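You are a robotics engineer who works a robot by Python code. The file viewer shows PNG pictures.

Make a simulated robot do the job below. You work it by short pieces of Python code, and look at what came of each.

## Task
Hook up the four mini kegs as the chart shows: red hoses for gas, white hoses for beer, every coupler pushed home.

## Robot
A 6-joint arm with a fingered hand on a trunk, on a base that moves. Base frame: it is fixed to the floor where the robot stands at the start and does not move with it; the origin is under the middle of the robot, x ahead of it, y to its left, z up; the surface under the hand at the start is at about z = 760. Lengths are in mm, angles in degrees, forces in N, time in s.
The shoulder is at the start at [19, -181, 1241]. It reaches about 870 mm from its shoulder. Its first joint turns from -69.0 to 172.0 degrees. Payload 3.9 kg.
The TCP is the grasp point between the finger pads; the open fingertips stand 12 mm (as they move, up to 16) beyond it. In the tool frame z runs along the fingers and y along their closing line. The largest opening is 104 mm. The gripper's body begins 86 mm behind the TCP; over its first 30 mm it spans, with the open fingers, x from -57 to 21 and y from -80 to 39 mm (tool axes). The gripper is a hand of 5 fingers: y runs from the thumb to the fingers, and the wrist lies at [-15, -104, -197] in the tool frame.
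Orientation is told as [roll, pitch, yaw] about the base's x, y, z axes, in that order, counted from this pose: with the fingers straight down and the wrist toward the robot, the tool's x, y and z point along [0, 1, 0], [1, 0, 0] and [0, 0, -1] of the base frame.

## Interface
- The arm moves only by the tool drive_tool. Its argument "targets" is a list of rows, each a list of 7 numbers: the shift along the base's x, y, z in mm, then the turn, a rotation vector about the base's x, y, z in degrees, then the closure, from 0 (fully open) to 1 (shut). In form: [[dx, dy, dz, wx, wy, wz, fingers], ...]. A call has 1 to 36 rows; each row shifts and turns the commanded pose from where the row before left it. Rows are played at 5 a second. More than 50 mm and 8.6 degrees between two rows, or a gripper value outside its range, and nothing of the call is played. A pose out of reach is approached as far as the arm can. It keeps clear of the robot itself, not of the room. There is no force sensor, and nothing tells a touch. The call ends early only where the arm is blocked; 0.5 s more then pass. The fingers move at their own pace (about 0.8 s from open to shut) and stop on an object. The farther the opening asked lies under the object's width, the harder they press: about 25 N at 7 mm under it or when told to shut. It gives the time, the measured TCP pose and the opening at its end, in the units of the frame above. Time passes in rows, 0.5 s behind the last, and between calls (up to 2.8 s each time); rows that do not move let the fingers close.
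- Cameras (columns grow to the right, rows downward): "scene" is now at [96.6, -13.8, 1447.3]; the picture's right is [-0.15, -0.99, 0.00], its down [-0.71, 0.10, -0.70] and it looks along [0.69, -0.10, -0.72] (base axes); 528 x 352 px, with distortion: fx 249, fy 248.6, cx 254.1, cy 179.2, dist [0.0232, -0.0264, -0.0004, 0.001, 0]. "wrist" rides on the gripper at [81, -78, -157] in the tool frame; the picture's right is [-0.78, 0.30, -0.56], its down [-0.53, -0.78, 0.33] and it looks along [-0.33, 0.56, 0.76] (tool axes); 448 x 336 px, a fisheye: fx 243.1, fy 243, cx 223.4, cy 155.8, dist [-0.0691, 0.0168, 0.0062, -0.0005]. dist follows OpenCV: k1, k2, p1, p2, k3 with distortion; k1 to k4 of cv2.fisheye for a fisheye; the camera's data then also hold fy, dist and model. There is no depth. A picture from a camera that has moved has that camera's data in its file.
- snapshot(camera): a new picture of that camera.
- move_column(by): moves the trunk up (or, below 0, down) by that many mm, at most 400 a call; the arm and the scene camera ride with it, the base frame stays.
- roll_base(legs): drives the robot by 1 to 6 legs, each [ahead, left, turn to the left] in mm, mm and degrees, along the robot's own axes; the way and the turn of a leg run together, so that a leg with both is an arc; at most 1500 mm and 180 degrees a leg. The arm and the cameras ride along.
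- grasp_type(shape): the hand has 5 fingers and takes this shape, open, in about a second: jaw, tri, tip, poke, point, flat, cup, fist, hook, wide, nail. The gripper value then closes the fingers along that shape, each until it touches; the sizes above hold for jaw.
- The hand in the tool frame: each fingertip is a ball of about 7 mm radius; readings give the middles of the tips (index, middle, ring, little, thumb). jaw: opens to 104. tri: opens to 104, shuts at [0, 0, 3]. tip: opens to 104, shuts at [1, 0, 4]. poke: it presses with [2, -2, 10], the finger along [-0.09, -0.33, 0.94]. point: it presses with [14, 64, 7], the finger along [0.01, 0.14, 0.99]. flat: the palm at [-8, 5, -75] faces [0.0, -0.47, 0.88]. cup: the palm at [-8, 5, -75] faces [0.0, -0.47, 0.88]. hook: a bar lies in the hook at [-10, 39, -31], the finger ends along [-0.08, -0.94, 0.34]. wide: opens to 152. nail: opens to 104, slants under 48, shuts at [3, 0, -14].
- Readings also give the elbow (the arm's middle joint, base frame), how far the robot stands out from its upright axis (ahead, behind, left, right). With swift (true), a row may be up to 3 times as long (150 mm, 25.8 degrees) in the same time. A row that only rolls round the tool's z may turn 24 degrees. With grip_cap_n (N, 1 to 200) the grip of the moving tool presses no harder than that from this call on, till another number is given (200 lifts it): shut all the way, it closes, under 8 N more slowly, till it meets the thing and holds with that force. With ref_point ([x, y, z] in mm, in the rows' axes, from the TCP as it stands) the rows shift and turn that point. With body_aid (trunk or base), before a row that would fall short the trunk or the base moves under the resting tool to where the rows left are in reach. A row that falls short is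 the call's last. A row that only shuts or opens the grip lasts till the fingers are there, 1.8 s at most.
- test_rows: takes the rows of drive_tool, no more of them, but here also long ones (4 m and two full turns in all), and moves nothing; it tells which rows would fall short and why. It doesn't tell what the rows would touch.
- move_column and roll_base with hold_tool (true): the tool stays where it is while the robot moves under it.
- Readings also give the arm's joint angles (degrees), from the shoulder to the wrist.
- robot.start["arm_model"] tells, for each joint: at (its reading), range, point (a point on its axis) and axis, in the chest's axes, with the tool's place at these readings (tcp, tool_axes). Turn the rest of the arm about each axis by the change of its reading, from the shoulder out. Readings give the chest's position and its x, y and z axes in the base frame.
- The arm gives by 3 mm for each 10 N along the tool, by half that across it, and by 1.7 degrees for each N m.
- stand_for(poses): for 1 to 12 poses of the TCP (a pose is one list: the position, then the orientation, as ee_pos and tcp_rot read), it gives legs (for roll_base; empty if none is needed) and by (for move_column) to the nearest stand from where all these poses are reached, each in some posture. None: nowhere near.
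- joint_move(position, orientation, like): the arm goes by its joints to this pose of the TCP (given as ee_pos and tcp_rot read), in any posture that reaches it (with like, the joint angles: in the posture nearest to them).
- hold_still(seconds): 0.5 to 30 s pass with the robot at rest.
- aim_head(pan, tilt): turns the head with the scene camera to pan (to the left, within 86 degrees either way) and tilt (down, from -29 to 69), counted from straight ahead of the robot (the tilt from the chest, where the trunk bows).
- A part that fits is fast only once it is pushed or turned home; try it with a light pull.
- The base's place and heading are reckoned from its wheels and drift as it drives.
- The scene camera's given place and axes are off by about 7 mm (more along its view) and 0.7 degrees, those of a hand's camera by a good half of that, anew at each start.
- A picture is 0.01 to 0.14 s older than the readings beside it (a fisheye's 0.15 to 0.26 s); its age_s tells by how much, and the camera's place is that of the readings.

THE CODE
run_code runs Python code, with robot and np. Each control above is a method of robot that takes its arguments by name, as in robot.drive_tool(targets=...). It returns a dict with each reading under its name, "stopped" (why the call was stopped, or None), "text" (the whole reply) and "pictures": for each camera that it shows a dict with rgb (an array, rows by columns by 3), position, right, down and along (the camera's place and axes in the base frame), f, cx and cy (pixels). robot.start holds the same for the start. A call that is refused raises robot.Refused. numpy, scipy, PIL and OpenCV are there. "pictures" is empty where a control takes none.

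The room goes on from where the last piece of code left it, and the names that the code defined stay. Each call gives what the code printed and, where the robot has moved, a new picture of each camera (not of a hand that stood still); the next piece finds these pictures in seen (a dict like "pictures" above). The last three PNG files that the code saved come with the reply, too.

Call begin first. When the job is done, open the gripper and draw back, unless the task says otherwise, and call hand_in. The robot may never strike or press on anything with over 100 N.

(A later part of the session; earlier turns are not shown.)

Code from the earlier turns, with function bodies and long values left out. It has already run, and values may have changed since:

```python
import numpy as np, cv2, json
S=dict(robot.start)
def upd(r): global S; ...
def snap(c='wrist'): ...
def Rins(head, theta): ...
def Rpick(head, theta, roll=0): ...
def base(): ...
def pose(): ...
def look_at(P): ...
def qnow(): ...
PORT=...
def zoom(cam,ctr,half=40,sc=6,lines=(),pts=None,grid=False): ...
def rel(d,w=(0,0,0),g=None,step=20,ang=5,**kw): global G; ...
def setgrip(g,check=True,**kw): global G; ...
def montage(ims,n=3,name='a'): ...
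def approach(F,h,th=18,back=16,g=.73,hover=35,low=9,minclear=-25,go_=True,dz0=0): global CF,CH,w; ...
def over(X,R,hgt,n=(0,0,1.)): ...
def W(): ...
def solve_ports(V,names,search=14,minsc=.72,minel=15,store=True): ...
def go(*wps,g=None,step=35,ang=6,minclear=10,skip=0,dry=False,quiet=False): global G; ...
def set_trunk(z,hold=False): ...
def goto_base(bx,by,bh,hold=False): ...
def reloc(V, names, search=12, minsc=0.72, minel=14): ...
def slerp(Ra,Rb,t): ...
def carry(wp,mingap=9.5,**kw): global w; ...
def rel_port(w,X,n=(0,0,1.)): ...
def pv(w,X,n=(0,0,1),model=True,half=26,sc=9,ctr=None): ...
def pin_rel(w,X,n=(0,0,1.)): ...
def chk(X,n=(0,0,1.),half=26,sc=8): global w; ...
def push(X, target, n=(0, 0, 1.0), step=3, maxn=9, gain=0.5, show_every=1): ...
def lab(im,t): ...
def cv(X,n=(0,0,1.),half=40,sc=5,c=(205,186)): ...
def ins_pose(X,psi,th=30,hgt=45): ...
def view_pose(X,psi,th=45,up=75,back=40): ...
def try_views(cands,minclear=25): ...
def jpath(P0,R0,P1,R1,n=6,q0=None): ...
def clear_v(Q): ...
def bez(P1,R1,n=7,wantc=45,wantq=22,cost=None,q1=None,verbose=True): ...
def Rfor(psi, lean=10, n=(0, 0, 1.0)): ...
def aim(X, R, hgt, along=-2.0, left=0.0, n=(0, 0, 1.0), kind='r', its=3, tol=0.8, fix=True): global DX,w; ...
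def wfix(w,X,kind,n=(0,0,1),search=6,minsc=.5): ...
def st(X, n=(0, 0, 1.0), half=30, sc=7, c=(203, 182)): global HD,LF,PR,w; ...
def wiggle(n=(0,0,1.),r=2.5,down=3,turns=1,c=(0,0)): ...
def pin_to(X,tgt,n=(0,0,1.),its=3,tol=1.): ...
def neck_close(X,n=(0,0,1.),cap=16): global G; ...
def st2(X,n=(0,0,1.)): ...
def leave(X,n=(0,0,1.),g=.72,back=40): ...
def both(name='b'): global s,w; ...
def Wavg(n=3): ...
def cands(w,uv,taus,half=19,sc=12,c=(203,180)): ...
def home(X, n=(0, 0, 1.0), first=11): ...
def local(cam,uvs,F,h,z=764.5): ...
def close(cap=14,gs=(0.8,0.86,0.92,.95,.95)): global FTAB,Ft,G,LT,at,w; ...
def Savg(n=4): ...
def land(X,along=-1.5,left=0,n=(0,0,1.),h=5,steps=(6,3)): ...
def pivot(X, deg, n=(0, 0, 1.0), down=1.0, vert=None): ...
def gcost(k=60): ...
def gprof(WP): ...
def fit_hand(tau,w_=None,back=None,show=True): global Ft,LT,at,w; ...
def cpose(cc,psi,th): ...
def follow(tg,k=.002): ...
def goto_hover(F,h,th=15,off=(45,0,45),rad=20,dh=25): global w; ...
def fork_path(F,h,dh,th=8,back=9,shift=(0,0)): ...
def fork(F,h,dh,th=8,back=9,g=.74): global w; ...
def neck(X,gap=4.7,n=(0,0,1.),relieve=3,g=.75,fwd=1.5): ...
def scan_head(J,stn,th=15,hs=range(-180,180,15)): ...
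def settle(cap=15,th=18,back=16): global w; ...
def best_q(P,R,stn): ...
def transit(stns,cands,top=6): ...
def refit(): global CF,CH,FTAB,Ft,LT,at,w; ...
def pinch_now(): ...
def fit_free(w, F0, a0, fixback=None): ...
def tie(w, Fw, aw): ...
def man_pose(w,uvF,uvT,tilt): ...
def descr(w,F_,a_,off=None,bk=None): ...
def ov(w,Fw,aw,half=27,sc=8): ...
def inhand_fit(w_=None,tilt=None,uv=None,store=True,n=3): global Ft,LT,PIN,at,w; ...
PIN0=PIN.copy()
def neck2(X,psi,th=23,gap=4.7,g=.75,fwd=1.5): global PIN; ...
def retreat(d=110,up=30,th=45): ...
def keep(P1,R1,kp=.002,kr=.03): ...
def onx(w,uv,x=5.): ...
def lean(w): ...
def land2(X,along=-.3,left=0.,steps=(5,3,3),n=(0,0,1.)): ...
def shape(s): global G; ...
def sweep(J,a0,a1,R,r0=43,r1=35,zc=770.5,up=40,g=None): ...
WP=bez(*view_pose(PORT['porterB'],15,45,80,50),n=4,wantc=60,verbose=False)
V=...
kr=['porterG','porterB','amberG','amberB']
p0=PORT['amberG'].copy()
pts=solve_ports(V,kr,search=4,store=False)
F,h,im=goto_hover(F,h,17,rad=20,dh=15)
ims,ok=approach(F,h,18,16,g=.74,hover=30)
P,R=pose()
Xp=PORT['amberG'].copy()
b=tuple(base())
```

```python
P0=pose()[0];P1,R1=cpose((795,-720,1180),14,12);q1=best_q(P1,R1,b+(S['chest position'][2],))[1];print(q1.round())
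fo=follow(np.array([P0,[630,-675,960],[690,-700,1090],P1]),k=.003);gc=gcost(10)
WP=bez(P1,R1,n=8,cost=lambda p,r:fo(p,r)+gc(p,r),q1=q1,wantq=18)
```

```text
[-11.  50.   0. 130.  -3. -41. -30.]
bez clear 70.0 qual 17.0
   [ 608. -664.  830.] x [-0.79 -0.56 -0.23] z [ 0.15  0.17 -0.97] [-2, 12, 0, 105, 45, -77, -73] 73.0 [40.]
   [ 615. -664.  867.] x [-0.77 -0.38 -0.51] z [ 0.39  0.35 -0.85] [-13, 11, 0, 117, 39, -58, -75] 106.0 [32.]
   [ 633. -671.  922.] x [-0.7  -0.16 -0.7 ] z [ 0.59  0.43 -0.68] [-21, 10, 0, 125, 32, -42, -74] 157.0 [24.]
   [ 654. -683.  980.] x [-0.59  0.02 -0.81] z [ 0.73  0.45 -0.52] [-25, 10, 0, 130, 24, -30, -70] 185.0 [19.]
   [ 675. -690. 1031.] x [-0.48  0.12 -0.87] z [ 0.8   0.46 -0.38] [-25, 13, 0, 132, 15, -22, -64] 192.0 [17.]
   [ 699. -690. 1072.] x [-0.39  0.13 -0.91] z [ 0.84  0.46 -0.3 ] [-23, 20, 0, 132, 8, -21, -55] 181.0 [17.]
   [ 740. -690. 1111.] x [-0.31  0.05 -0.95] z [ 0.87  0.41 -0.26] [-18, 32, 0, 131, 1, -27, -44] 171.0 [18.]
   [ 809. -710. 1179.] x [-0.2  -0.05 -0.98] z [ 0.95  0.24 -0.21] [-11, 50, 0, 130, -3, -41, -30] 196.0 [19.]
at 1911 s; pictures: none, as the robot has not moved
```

```python
ims=[];sc=[]
for i in range(0,8,2):
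    ims+=carry(WP[i:i+2]);sc.append(snap('scene')['rgb'])
    if S['finger_gap']<9.5: break
montage(ims,4);montage(sc,2,'b')
```

```text
[ 608. -663.  828.] 12.9 [[6.3, 13.3, -14.0], [4.3, -13.0, -15.8]]
[ 616. -664.  867.] 12.8 [[6.3, 13.3, -14.0], [3.4, -12.7, -15.2]]
[ 634. -670.  923.] 12.7 [[5.9, 13.2, -15.0], [6.5, -13.1, -15.2]]
[ 654. -682.  980.] 12.7 [[5.9, 13.2, -15.0], [6.5, -13.1, -15.2]]
[ 677. -690. 1031.] 12.8 [[5.9, 13.2, -15.0], [6.5, -13.1, -15.2]]
[ 697. -690. 1073.] 12.7 [[2.4, 12.8, -14.1], [6.5, -13.1, -15.2]]
[ 741. -689. 1112.] 12.5 [[2.4, 12.8, -14.1], [5.0, -13.5, -15.5]]
[ 808. -714. 1181.] 12.5 [[2.4, 12.8, -14.1], [3.0, -13.2, -15.5]]
at 1928 s; pictures: scene, wrist, a.png, b.png
```

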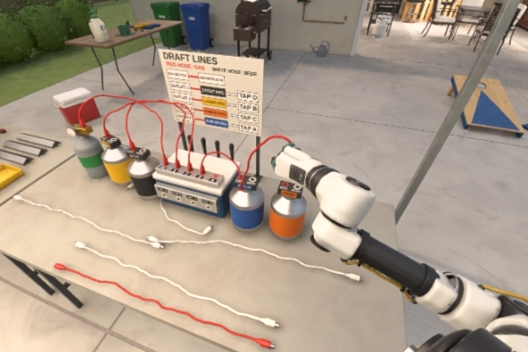

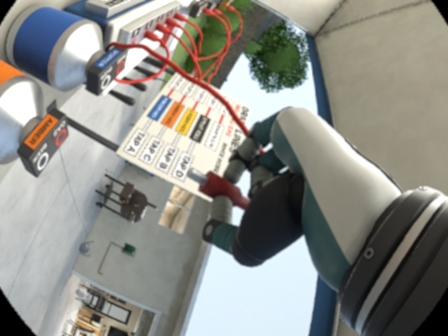

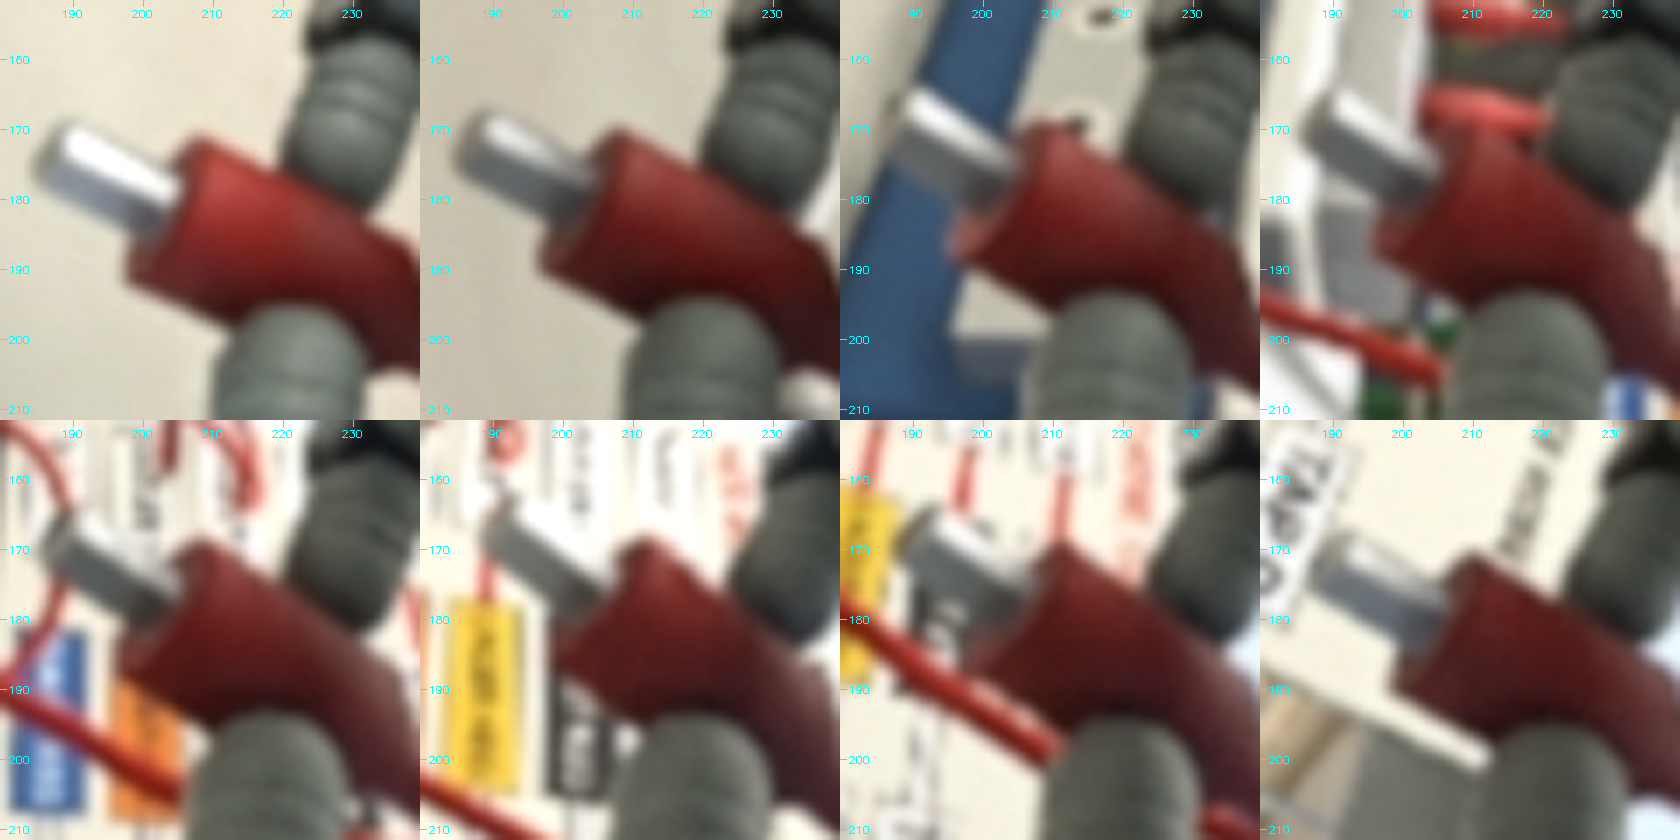

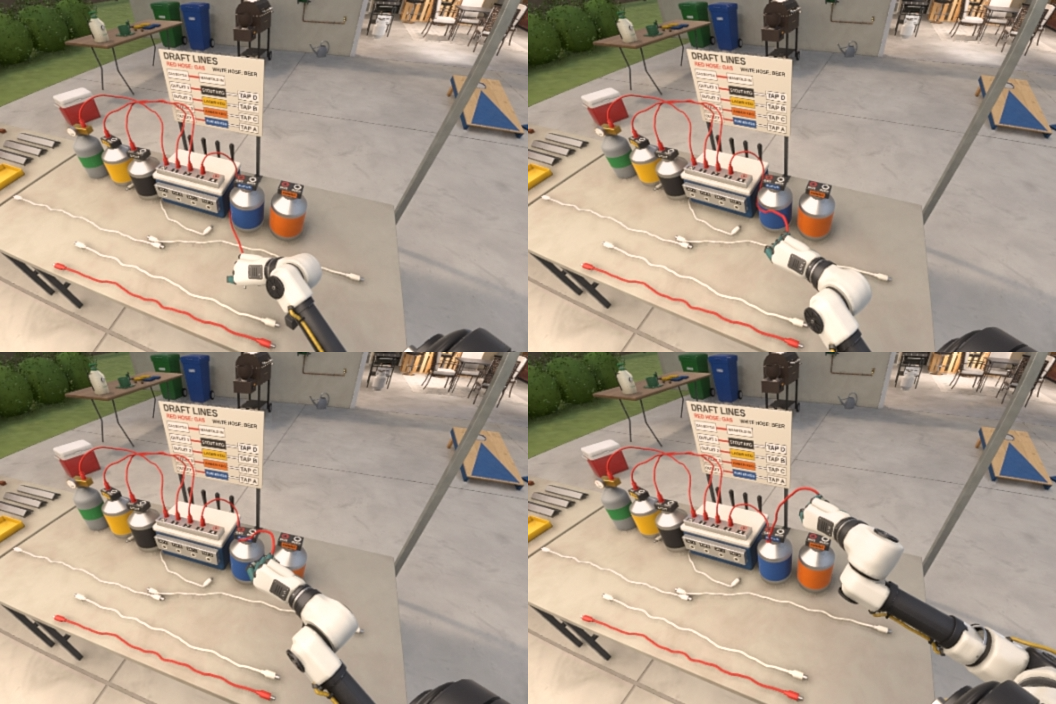

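```python
s=Savg(4);w=Wavg(3)
montage([zoom(s,(245,170),50,8),zoom(w,(135,60),50,8)],2)
```

```text
at 1929 s; pictures: scene, wrist, a.png
```

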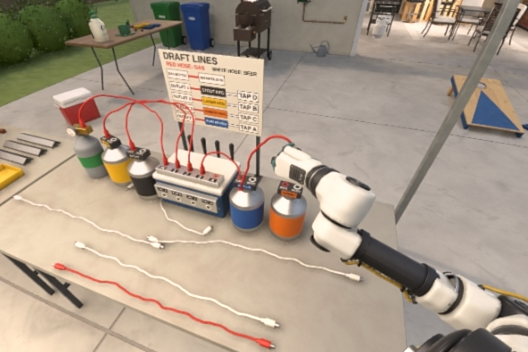

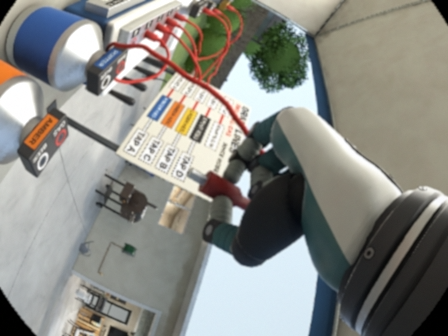

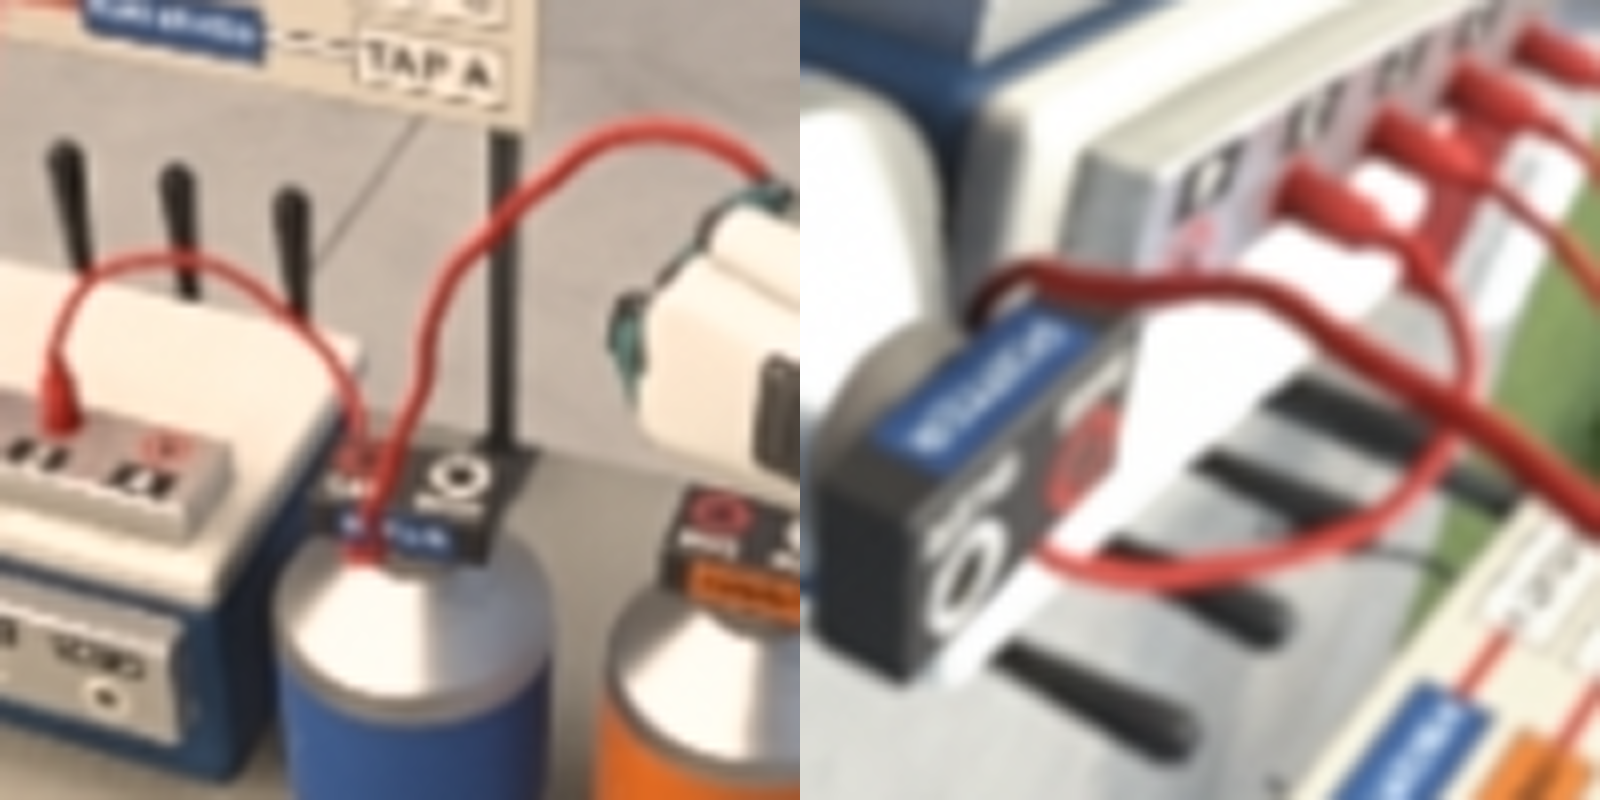

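```python
b=tuple(base())+(S['chest position'][2],)
for psi in (14,25,35):
    print(psi,[(c,round(best_q(*cpose(c,psi,12),b)[0])) for c in [(790,-620,1150),(780,-520,1130),(770,-440,1140),(750,-420,1200),(730,-440,1260),(760,-560,1280),(800,-680,1240)]])
```

```text
14 [((790, -620, 1150), 30), ((780, -520, 1130), 21), ((770, -440, 1140), 15), ((750, -420, 1200), 10), ((730, -440, 1260), 6), ((760, -560, 1280), 21), ((800, -680, 1240), 17)]
25 [((790, -620, 1150), 28), ((780, -520, 1130), 29), ((770, -440, 1140), 20), ((750, -420, 1200), 15), ((730, -440, 1260), 12), ((760, -560, 1280), 27), ((800, -680, 1240), 19)]
35 [((790, -620, 1150), 28), ((780, -520, 1130), 38), ((770, -440, 1140), 26), ((750, -420, 1200), 21), ((730, -440, 1260), 19), ((760, -560, 1280), 26), ((800, -680, 1240), -99)]
at 1929 s; pictures: none, as the robot has not moved
```

```python
ims=[];sc=[]
for cd in [((785,-600,1140),20,12),((770,-480,1130),28,12),((745,-430,1160),33,12),((720,-430,1230),35,12)]:
    go(cpose(*cd),step=16,ang=4,quiet=True);w=W();ims.append(w['rgb']);sc.append(zoom(snap('scene'),(225,165),56,4));print(S['finger_gap'])
    if S['finger_gap']<10: break
montage(ims,4);montage(sc,4,'b')
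```

```text
12.4
12.4
11.9
11.9
at 1941 s; pictures: scene, wrist, a.png, b.png
```

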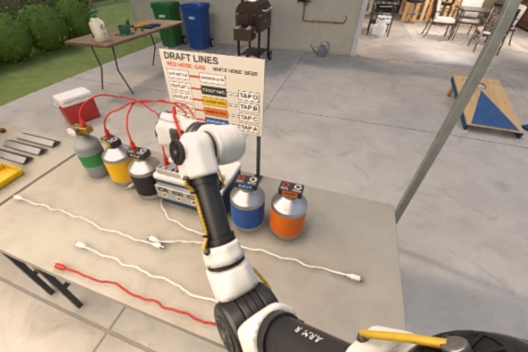

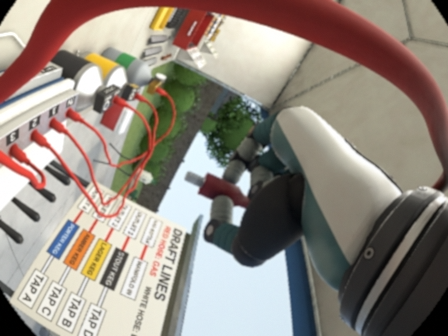

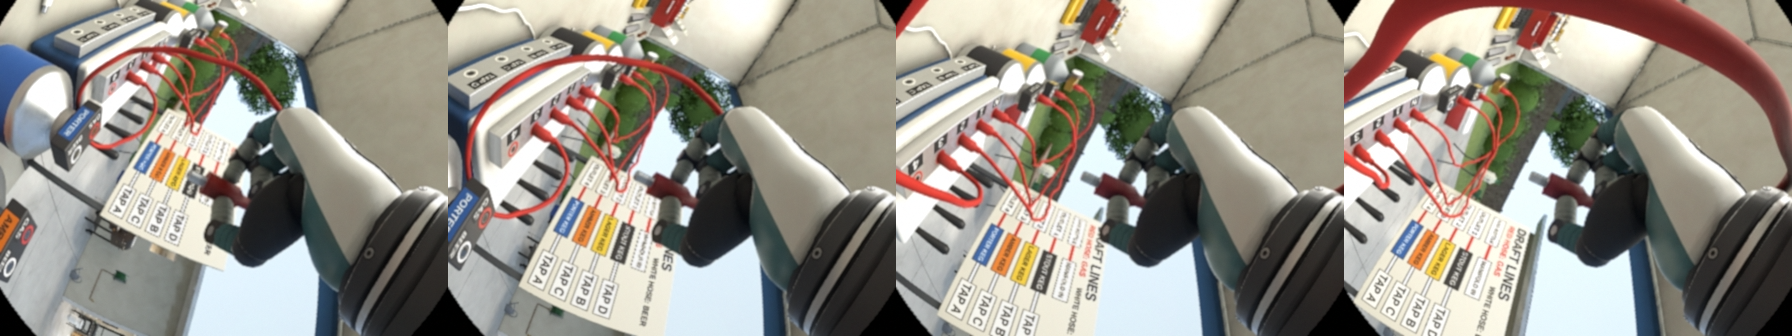

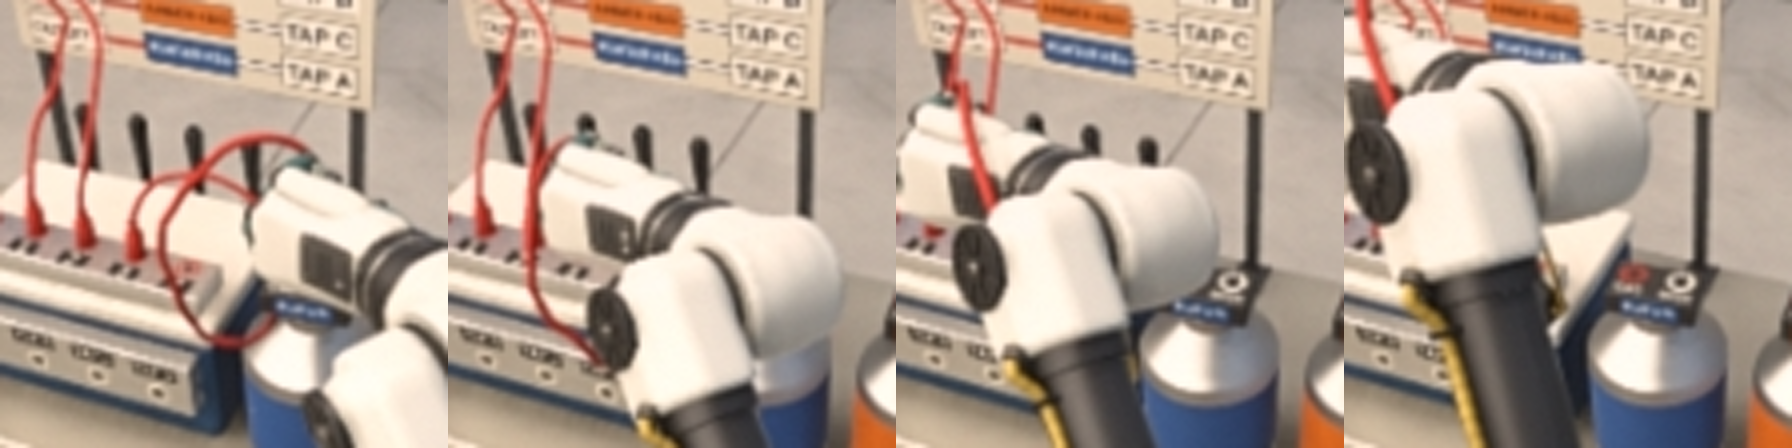

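```python
ims=[];sc=[]
for cd in [((735,-470,1300),33,12),((760,-570,1330),26,12),((810,-680,1310),16,12),((860,-740,1240),14,12)]:
    r=best_q(*cpose(*cd),b);print(round(r[0]))
    go(cpose(*cd),step=16,ang=4,quiet=True);w=W();ims.append(w['rgb']);sc.append(zoom(snap('scene'),(245,140),75,3));print(S['finger_gap'])
    if S['finger_gap']<10: break
montage(ims,4);montage(sc,4,'b')
```

```text
22
11.9
26
11.5
17
11.5
-99
go 7 {'ok': False, 'at': array([ 846., -702., 1280.]), 'q': array([  0.,  69.,   0., 130.,  14., -44., -24.]), 'e': np.float64(10.620257872610251)}
Traceback (most recent call last):
  File "code337", line 4, in <module>
    go(cpose(*cd),step=16,ang=4,quiet=True);w=W();ims.append(w['rgb']);sc.append(zoom(snap('scene'),(245,140),75,3));print(S['finger_gap'])
    ~~^^^^^^^^^^^^^^^^^^^^^^^^^^^^^^^^^^^^^
  File "code103", line 20, in go
    assert pc['ok'] and pc['clear'][0]>=minclear,pc
           ^^^^^^^^^^^^^^^^^^^^^^^^^^^^^^^^^^^^^
AssertionError: {'ok': False, 'at': array([ 846., -702., 1280.]), 'q': array([  0.,  69.,   0., 130.,  14., -44., -24.]), 'e': np.float64(10.620257872610251)}
at 1948 s; pictures: scene, wrist
```

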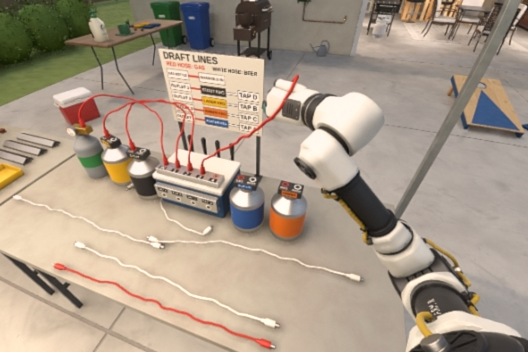

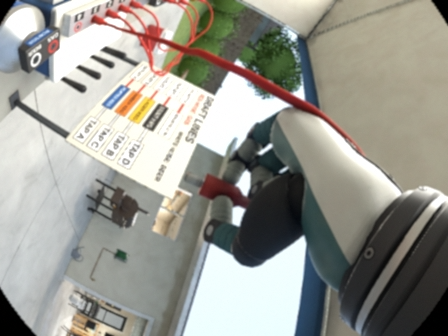

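```python
P1,R1=cpose((865,-685,1140),10,18);q1=best_q(P1,R1,b)[1];print(q1.round(),qnow().round())
WP=bez(P1,R1,n=4,q1=q1,cost=keep(P1,R1),wantq=18)
ims=carry(WP);s=Savg(2);montage(ims,4);montage([zoom(s,(245,150),75,6)],1,'b')
```

```text
[  7.  34.   0. 115.  10. -46. -53.] [ 20.  45.   0. 133.  22. -67. -51.]
bez clear 141.0 qual 16.0
   [ 844. -677. 1257.] x [-0.26 -0.06 -0.96] z [ 0.94  0.21 -0.26] [15, 41, 0, 128, 17, -63, -51] 264.0 [21.]
   [ 856. -680. 1213.] x [-0.29 -0.06 -0.96] z [ 0.94  0.18 -0.29] [11, 39, 0, 125, 13, -58, -50] 219.0 [24.]
   [ 867. -680. 1175.] x [-0.3  -0.06 -0.95] z [ 0.94  0.16 -0.31] [8, 37, 0, 121, 11, -53, -51] 181.0 [28.]
   [ 881. -674. 1136.] x [-0.31 -0.05 -0.95] z [ 0.93  0.17 -0.31] [7, 34, 0, 115, 10, -46, -53] 141.0 [34.]
[ 843. -676. 1257.] 11.5 [[3.3, 12.8, -14.1], [3.0, -12.7, -15.1]]
[ 855. -679. 1213.] 11.0 [[3.3, 12.8, -14.1], [3.0, -12.7, -15.1]]
[ 868. -680. 1176.] 11.0 [[3.3, 12.8, -14.1], [3.0, -12.7, -15.1]]
[ 879. -681. 1139.] 11.0 [[3.3, 12.8, -14.1], [3.0, -12.7, -15.1]]
at 1956 s; pictures: scene, wrist, a.png, b.png
```

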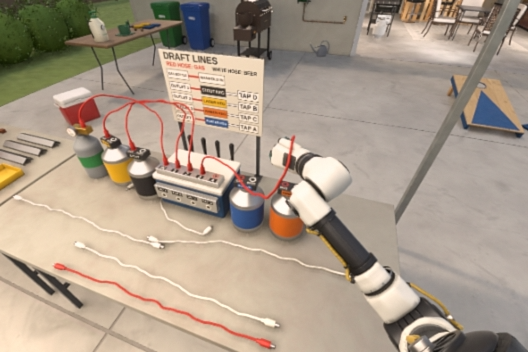

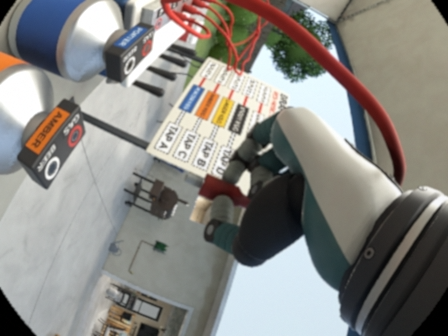

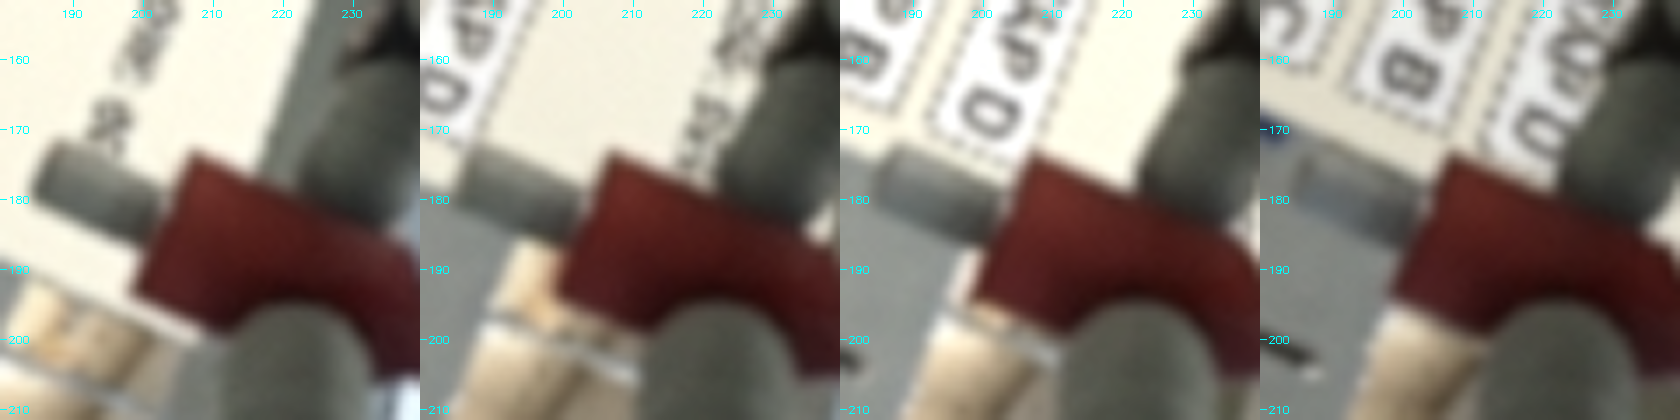

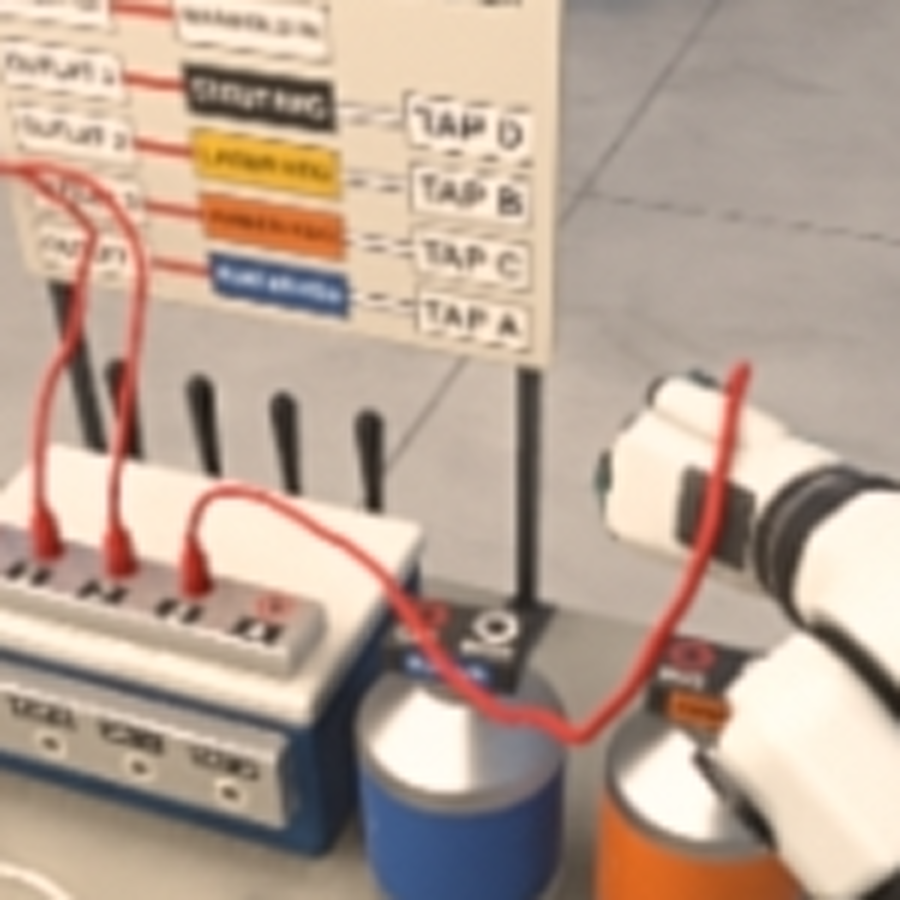

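```python
set_trunk(1250,hold=True);upd(robot.hold_still(seconds=1))
ims=[inhand_fit(None,-8,((203,183.5),(186,177)))];lean(w)
R=Rfor(10,-2);go((over(Xp,R,45),R),step=12,ang=4,quiet=True);upd(robot.hold_still(seconds=1.5))
ims.append(inhand_fit());lean(w);ims.append(zoom(w,(207,181),27,8,(),None,True));print(S['finger_gap'],qnow().round())
w2=wfix(w,Xp,'r');DX=w2['P']-w['P'];w2=wfix(w,PORT['amberB'],'w')
montage(ims,3)
```

```text
trunk 1252.0 None []
   tilt 0.9   Ft [19.3  0.8 -5.1] yaw 3.6 pitch 18.8 tip [33.   1.6 -0.5] off [-1.2  0.   3.5] back 18.4
   theta 18  tip points: fwd 0.8 left 3.3 deg
   tilt 2.7   Ft [19.7 -0.1 -6.7] yaw 0.9 pitch 18.2 tip [33.4  0.1 -2.2] off [-0.7  0.   2.2] back 18.2
   theta 17  tip points: fwd 1.4 left -2.7 deg
11.0 [ 14.  37.   0. 110.  16. -47. -60.]
   wrist ring [133.4 145. ] 0.82 [ 1.2 -1.4  0.4]
   wrist ring [104.  187.4] 0.87 [ 0.9 -1.6  0.4]
at 1964 s; pictures: scene, wrist, a.png
```

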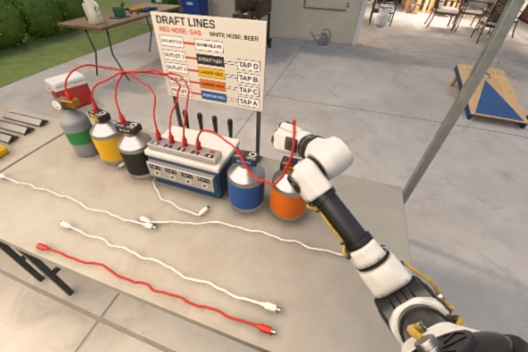

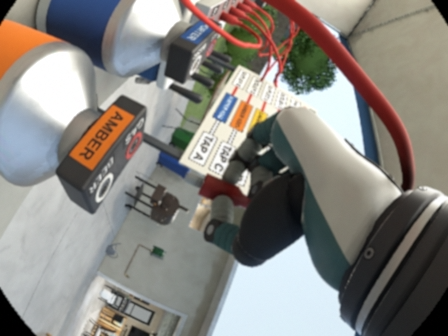

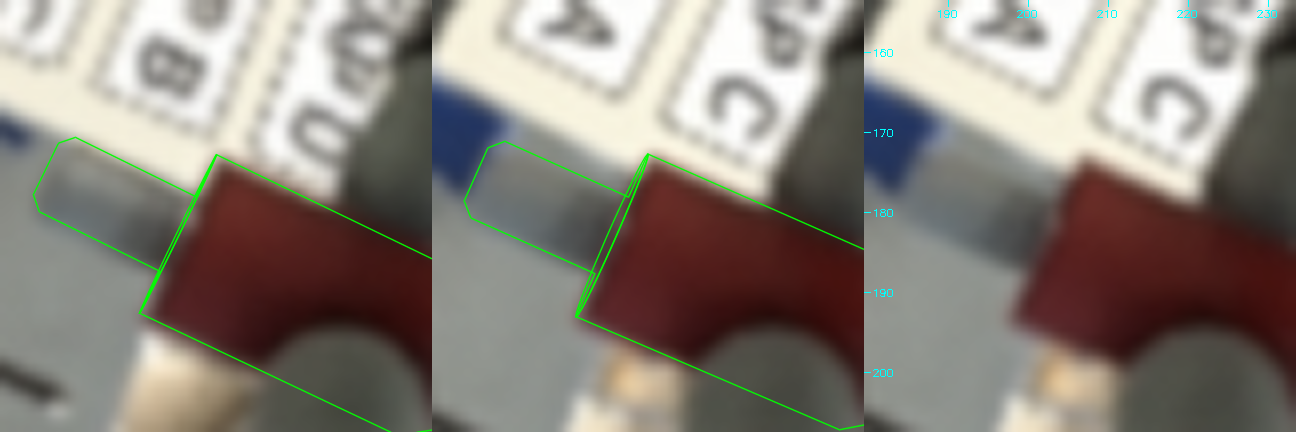

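```python
_tie=tie
def tie(w,Fw,aw):
    F_,a_,off,bk=_tie(w,Fw,aw);c=w['R'].T@(w['position']-w['P']);d=(F_-c)/np.linalg.norm(F_-c)
    t=.72*(off[2]-.2);F2=F_-d*t;q=F_-a_*bk-off
    bk2=(F2-q)@a_;return F2,a_,F2-a_*bk2-q,bk2
R=Rins(10,21)
aim(Xp,R,16,along=0,fix=False,its=1);upd(robot.hold_still(seconds=1));ims2=[inhand_fit()];lean(w);w2=wfix(w,Xp,'r');w2=wfix(w,PORT['amberB'],'w')
ims2.append(zoom(w,(207,181),27,8,(),None,True))
im=aim(Xp,pose()[1],6,along=0,fix=False,its=1);ims2.append(inhand_fit());lean(w)
st(Xp);montage(ims2,3,'b');montage([im,pv(w,Xp,model=False,sc=8)],2)
```

```text
tip err fwd 0.9 left 2.4 up -29.9
   tip err fwd 1.3 left -2.5 up -2.2
   tilt 4.8   Ft [20.1 -1.1 -8.3] yaw -1.8 pitch 17.2 tip [33.9 -1.5 -4. ] off [-0.3 -0.6  0.9] back 18.4
   theta 21  tip points: fwd -4.1 left -2.0 deg
   wrist ring [161.2 169.1] 0.6 [ 1.1 -1.6 -0.1]
   wrist ring [137.5 217.1] 0.74 [ 0.7 -1.9 -0.2]
   tip err fwd 3.2 left -0.8 up -12.5
   tip err fwd 0.3 left 0.6 up 0.1
   tilt 4.9   Ft [20.4 -0.8 -8.7] yaw -2.3 pitch 17.2 tip [34.3 -1.4 -4.4] off [-0.2 -0.2  0.5] back 18.6
   theta 21  tip points: fwd -4.1 left -2.4 deg
pinch fwd,left,up [ 1.6  0.9 38.8] | model tip [-0.7 -0.5  5.8] gap 10.9 idx [3.3, 12.8, -14.1] th [2.3, -11.8, -15.2]
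at 1970 s; pictures: scene, wrist, b.png, a.png
```

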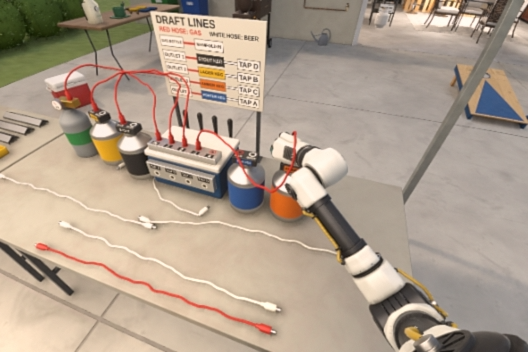

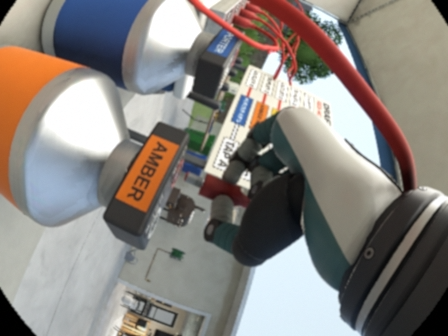

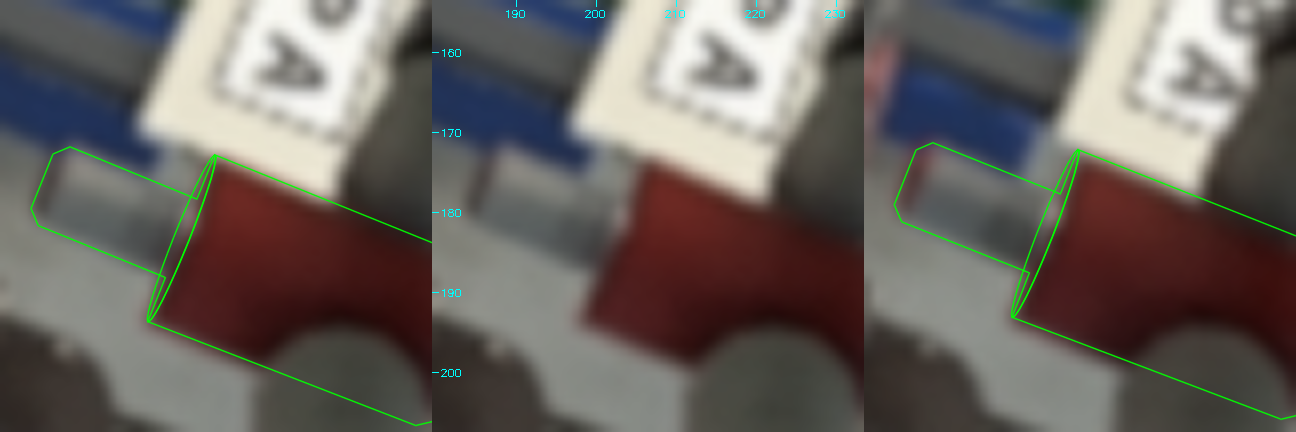

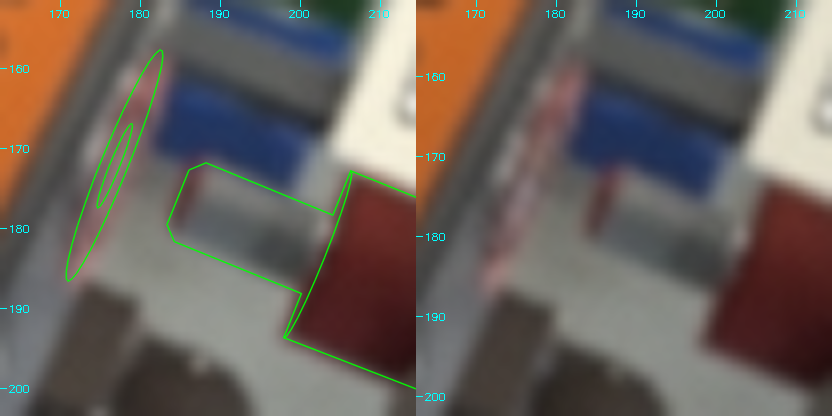

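```python
ims=land2(Xp,along=0,left=-.4,steps=(5,3));montage(ims,3)
```

```text
tip err fwd 0.7 left 0.1 up -1.8
   tip err fwd 0.9 left 0.4 up 0.6
   tip err fwd -0.9 left 0.5 up 0.6
pinch fwd,left,up [ 2.3  0.5 33.3] | model tip [-0.  -0.9  0.3] gap 10.9 idx [3.3, 12.8, -14.1] th [2.3, -11.8, -15.2]
pinch fwd,left,up [ 1.8  0.3 32. ] | model tip [-0.4 -0.9 -1. ] gap 10.9 idx [3.3, 12.8, -14.1] th [2.0, -12.0, -15.4]
at 1975 s; pictures: scene, wrist, a.png
```

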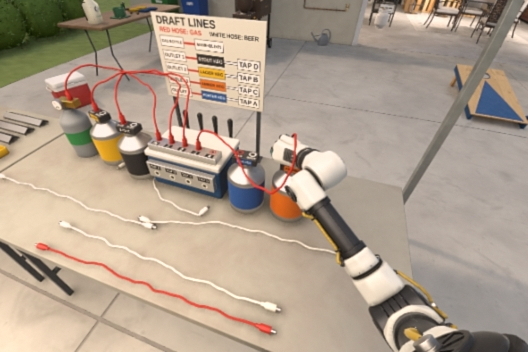

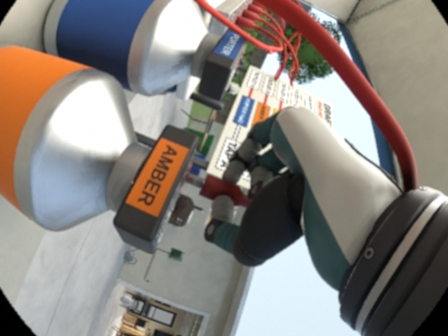

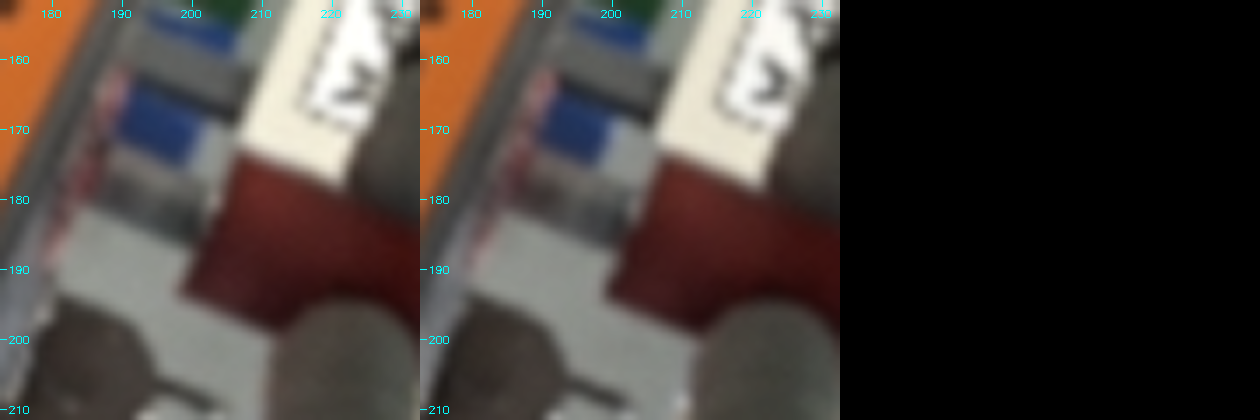

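```python
rel([0,0,-3],step=3);ims=[st(Xp)];montage(ims,1)
```

```text
pinch fwd,left,up [ 1.2  1.2 30.7] | model tip [-0.9 -0.  -2.3] gap 10.9 idx [3.3, 12.8, -14.1] th [2.0, -12.0, -15.4]
at 1976 s; pictures: scene, wrist, a.png
```

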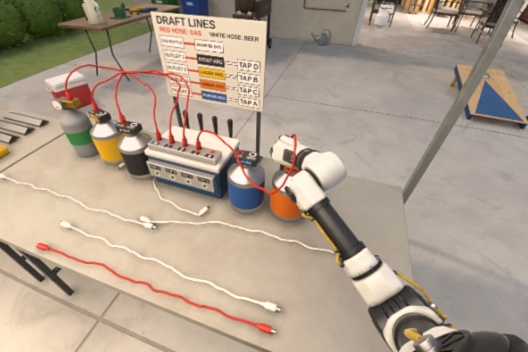

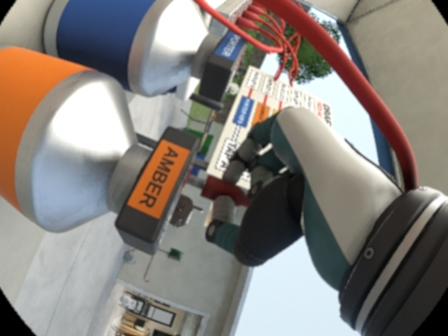

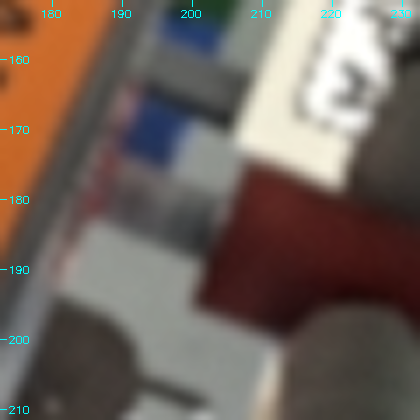

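```python
rel([0,0,12],step=4);upd(robot.hold_still(seconds=.5));ims2=[inhand_fit()];lean(w);ims2.append(zoom(w,(207,181),27,8,(),None,True));st(Xp)
ims=land2(Xp,along=-2.9,left=-2.0,steps=(5,3,2));montage(ims,3);montage(ims2,2,'b')
```

```text
tilt 2.2   Ft [20.2 -0.3 -7.7] yaw -0.4 pitch 19.3 tip [33.9 -0.4 -2.9] off [-0.3 -0.6  0.9] back 17.8
   theta 21  tip points: fwd -1.9 left -0.4 deg
pinch fwd,left,up [ 2.9  1.5 37. ] | model tip [1.9 1.3 4.7] gap 10.6 idx [3.3, 12.8, -14.1] th [4.2, -11.2, -14.9]
   tip err fwd -4.8 left -3.3 up -0.7
   tip err fwd -0.5 left 1.0 up 0.2
   tip err fwd 0.8 left -0.5 up -0.6
pinch fwd,left,up [-2.5 -1.  32. ] | model tip [-3.6 -1.2 -0.2] gap 10.6 idx [3.3, 12.8, -14.1] th [3.2, -12.3, -14.7]
pinch fwd,left,up [-3.5 -1.2 27.7] | model tip [-4.5 -1.6 -4.6] gap 10.7 idx [3.3, 12.8, -14.1] th [3.2, -12.3, -14.7]
pinch fwd,left,up [-2.8 -1.7 26.5] | model tip [-3.8 -2.  -5.7] gap 10.7 idx [3.3, 12.8, -14.1] th [3.2, -12.3, -14.7]
at 1986 s; pictures: scene, wrist, a.png, b.png
```

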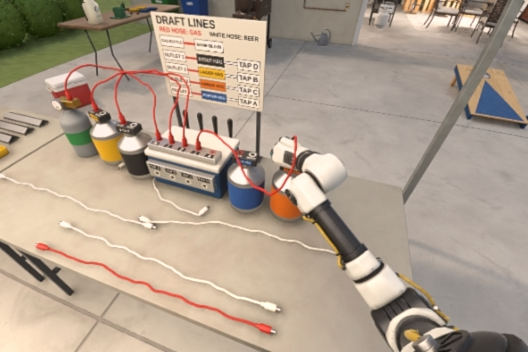

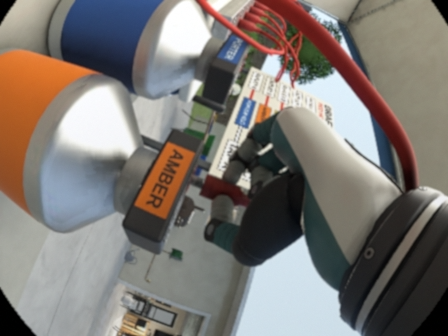

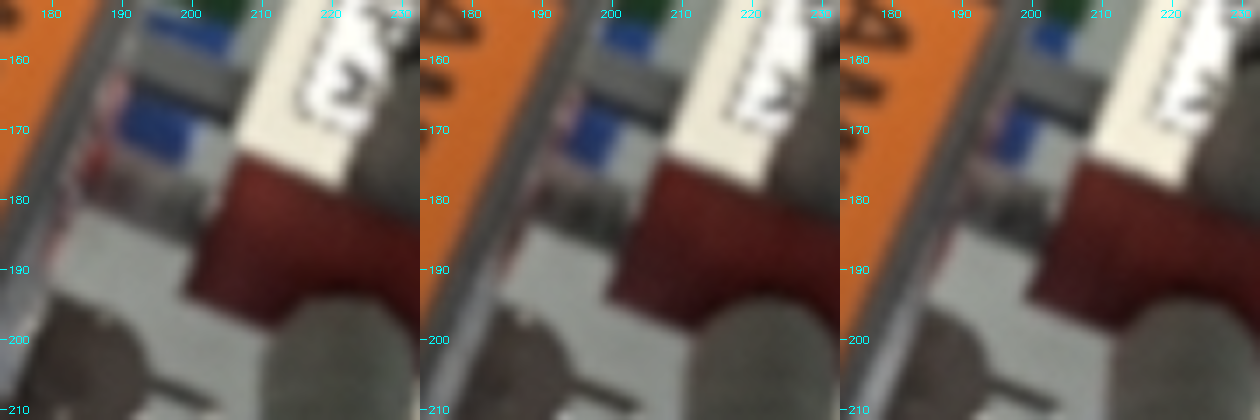

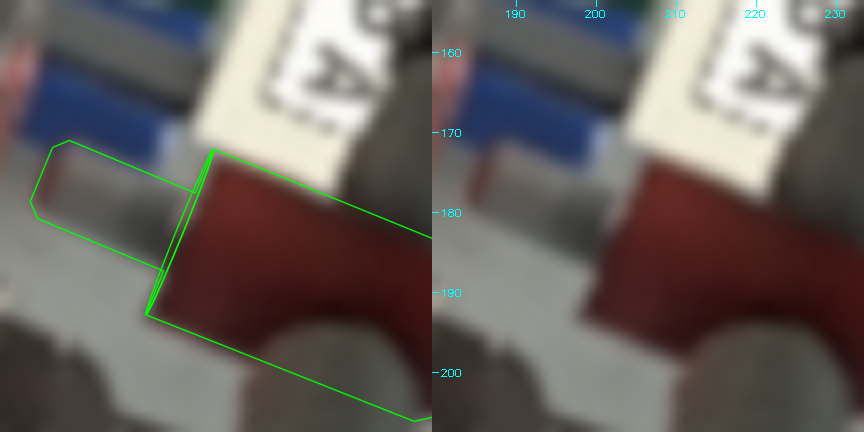

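```python
rel(HD*2.3+LF*1.3+np.array([0,0,-2.5]),step=2);ims=[st2(Xp)]
rel([0,0,-3],step=3);ims.append(st2(Xp))
if PR[2]>23.3: rel([0,0,-2],step=3);ims.append(st2(Xp))
if PR[2]<23.5: ims+=neck2(Xp,10,gap=5.3)
montage(ims,4)
```

```text
pinch fwd,left,up [-1.7 -0.7 24.8] | model tip [-2.8 -0.9 -7.4] gap 10.6 idx [3.3, 12.8, -14.1] th [2.2, -12.0, -14.6]
pinch fwd,left,up [-0.5  0.  23.5] | model tip [-1.5 -0.2 -8.8] gap 10.7 idx [3.3, 12.8, -14.1] th [2.2, -12.0, -14.6]
pinch fwd,left,up [-1.8 -0.3 22.4] | model tip [-2.8 -0.5 -9.9] gap 10.8 idx [3.3, 12.8, -14.1] th [2.2, -12.0, -14.6]
pinch fwd,left,up [-0.5  0.4 31.2] | model tip [-1.4  0.4 -1.7] gap 26.3 idx [3.3, 20.3, -13.6] th [2.1, -20.5, -14.9]
pinch fwd,left,up [ 0.5 -0.9 38.6] | model tip [-0.4 -0.9  5.7] gap 26.3 idx [3.3, 20.3, -13.6] th [2.1, -20.5, -14.9]
at 1995 s; pictures: scene, wrist, a.png
```

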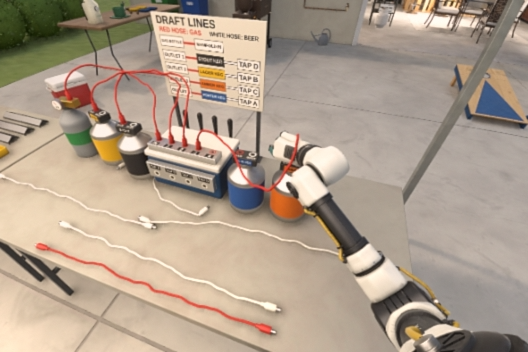

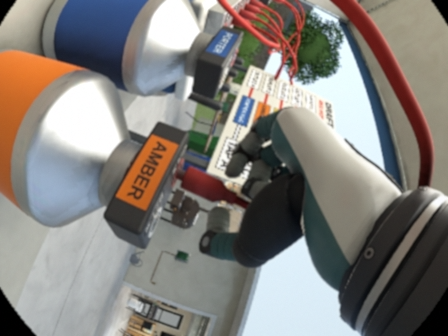

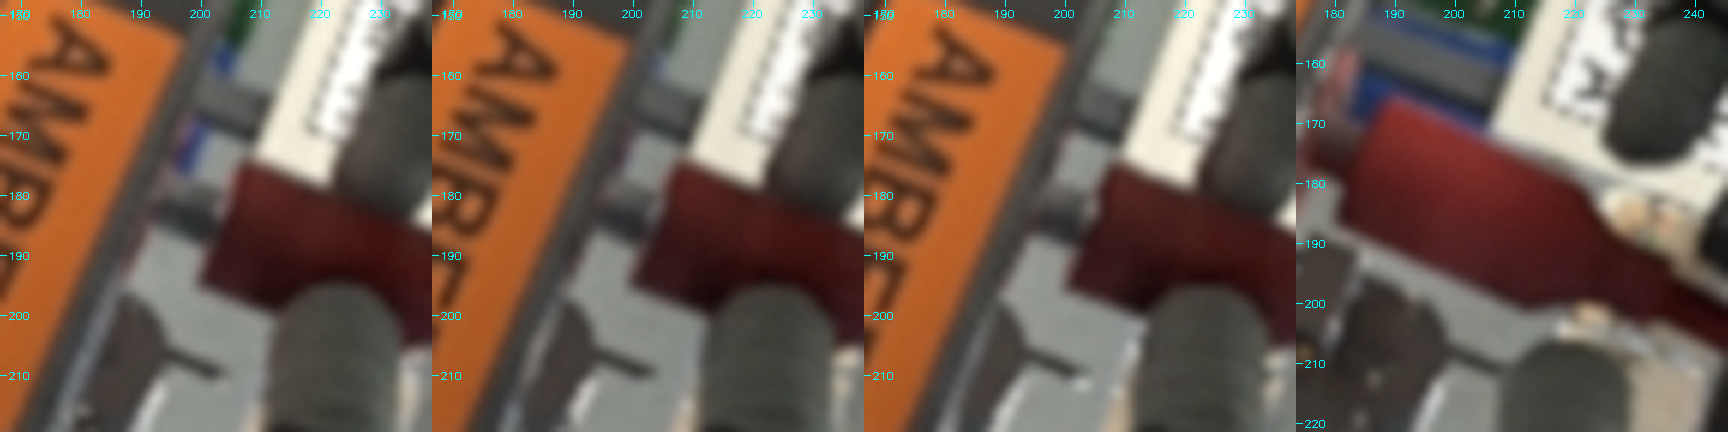

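```python
ims=[neck_close(Xp,cap=13)]
if 6.5<S['finger_gap']<12: ims+=home(Xp,first=12)
montage(ims,4)
```

```text
pinch fwd,left,up [ 0.2 -1.3 38.8] | model tip [-0.8 -1.4  5.8] gap 9.8 idx [4.3, 11.8, -14.1] th [2.6, -13.1, -14.5]
pinch fwd,left,up [ 0.  -0.9 31.7] | model tip [-0.9 -0.8 -1.3] gap 9.9 idx [3.9, 11.5, -13.5] th [0.4, -13.5, -16.2]
pinch fwd,left,up [ 0.8 -0.  29.9] | model tip [-0.2  0.1 -3. ] gap 10.7 idx [3.5, 12.3, -14.4] th [0.4, -13.5, -16.2]
at 2001 s; pictures: scene, wrist, a.png
```

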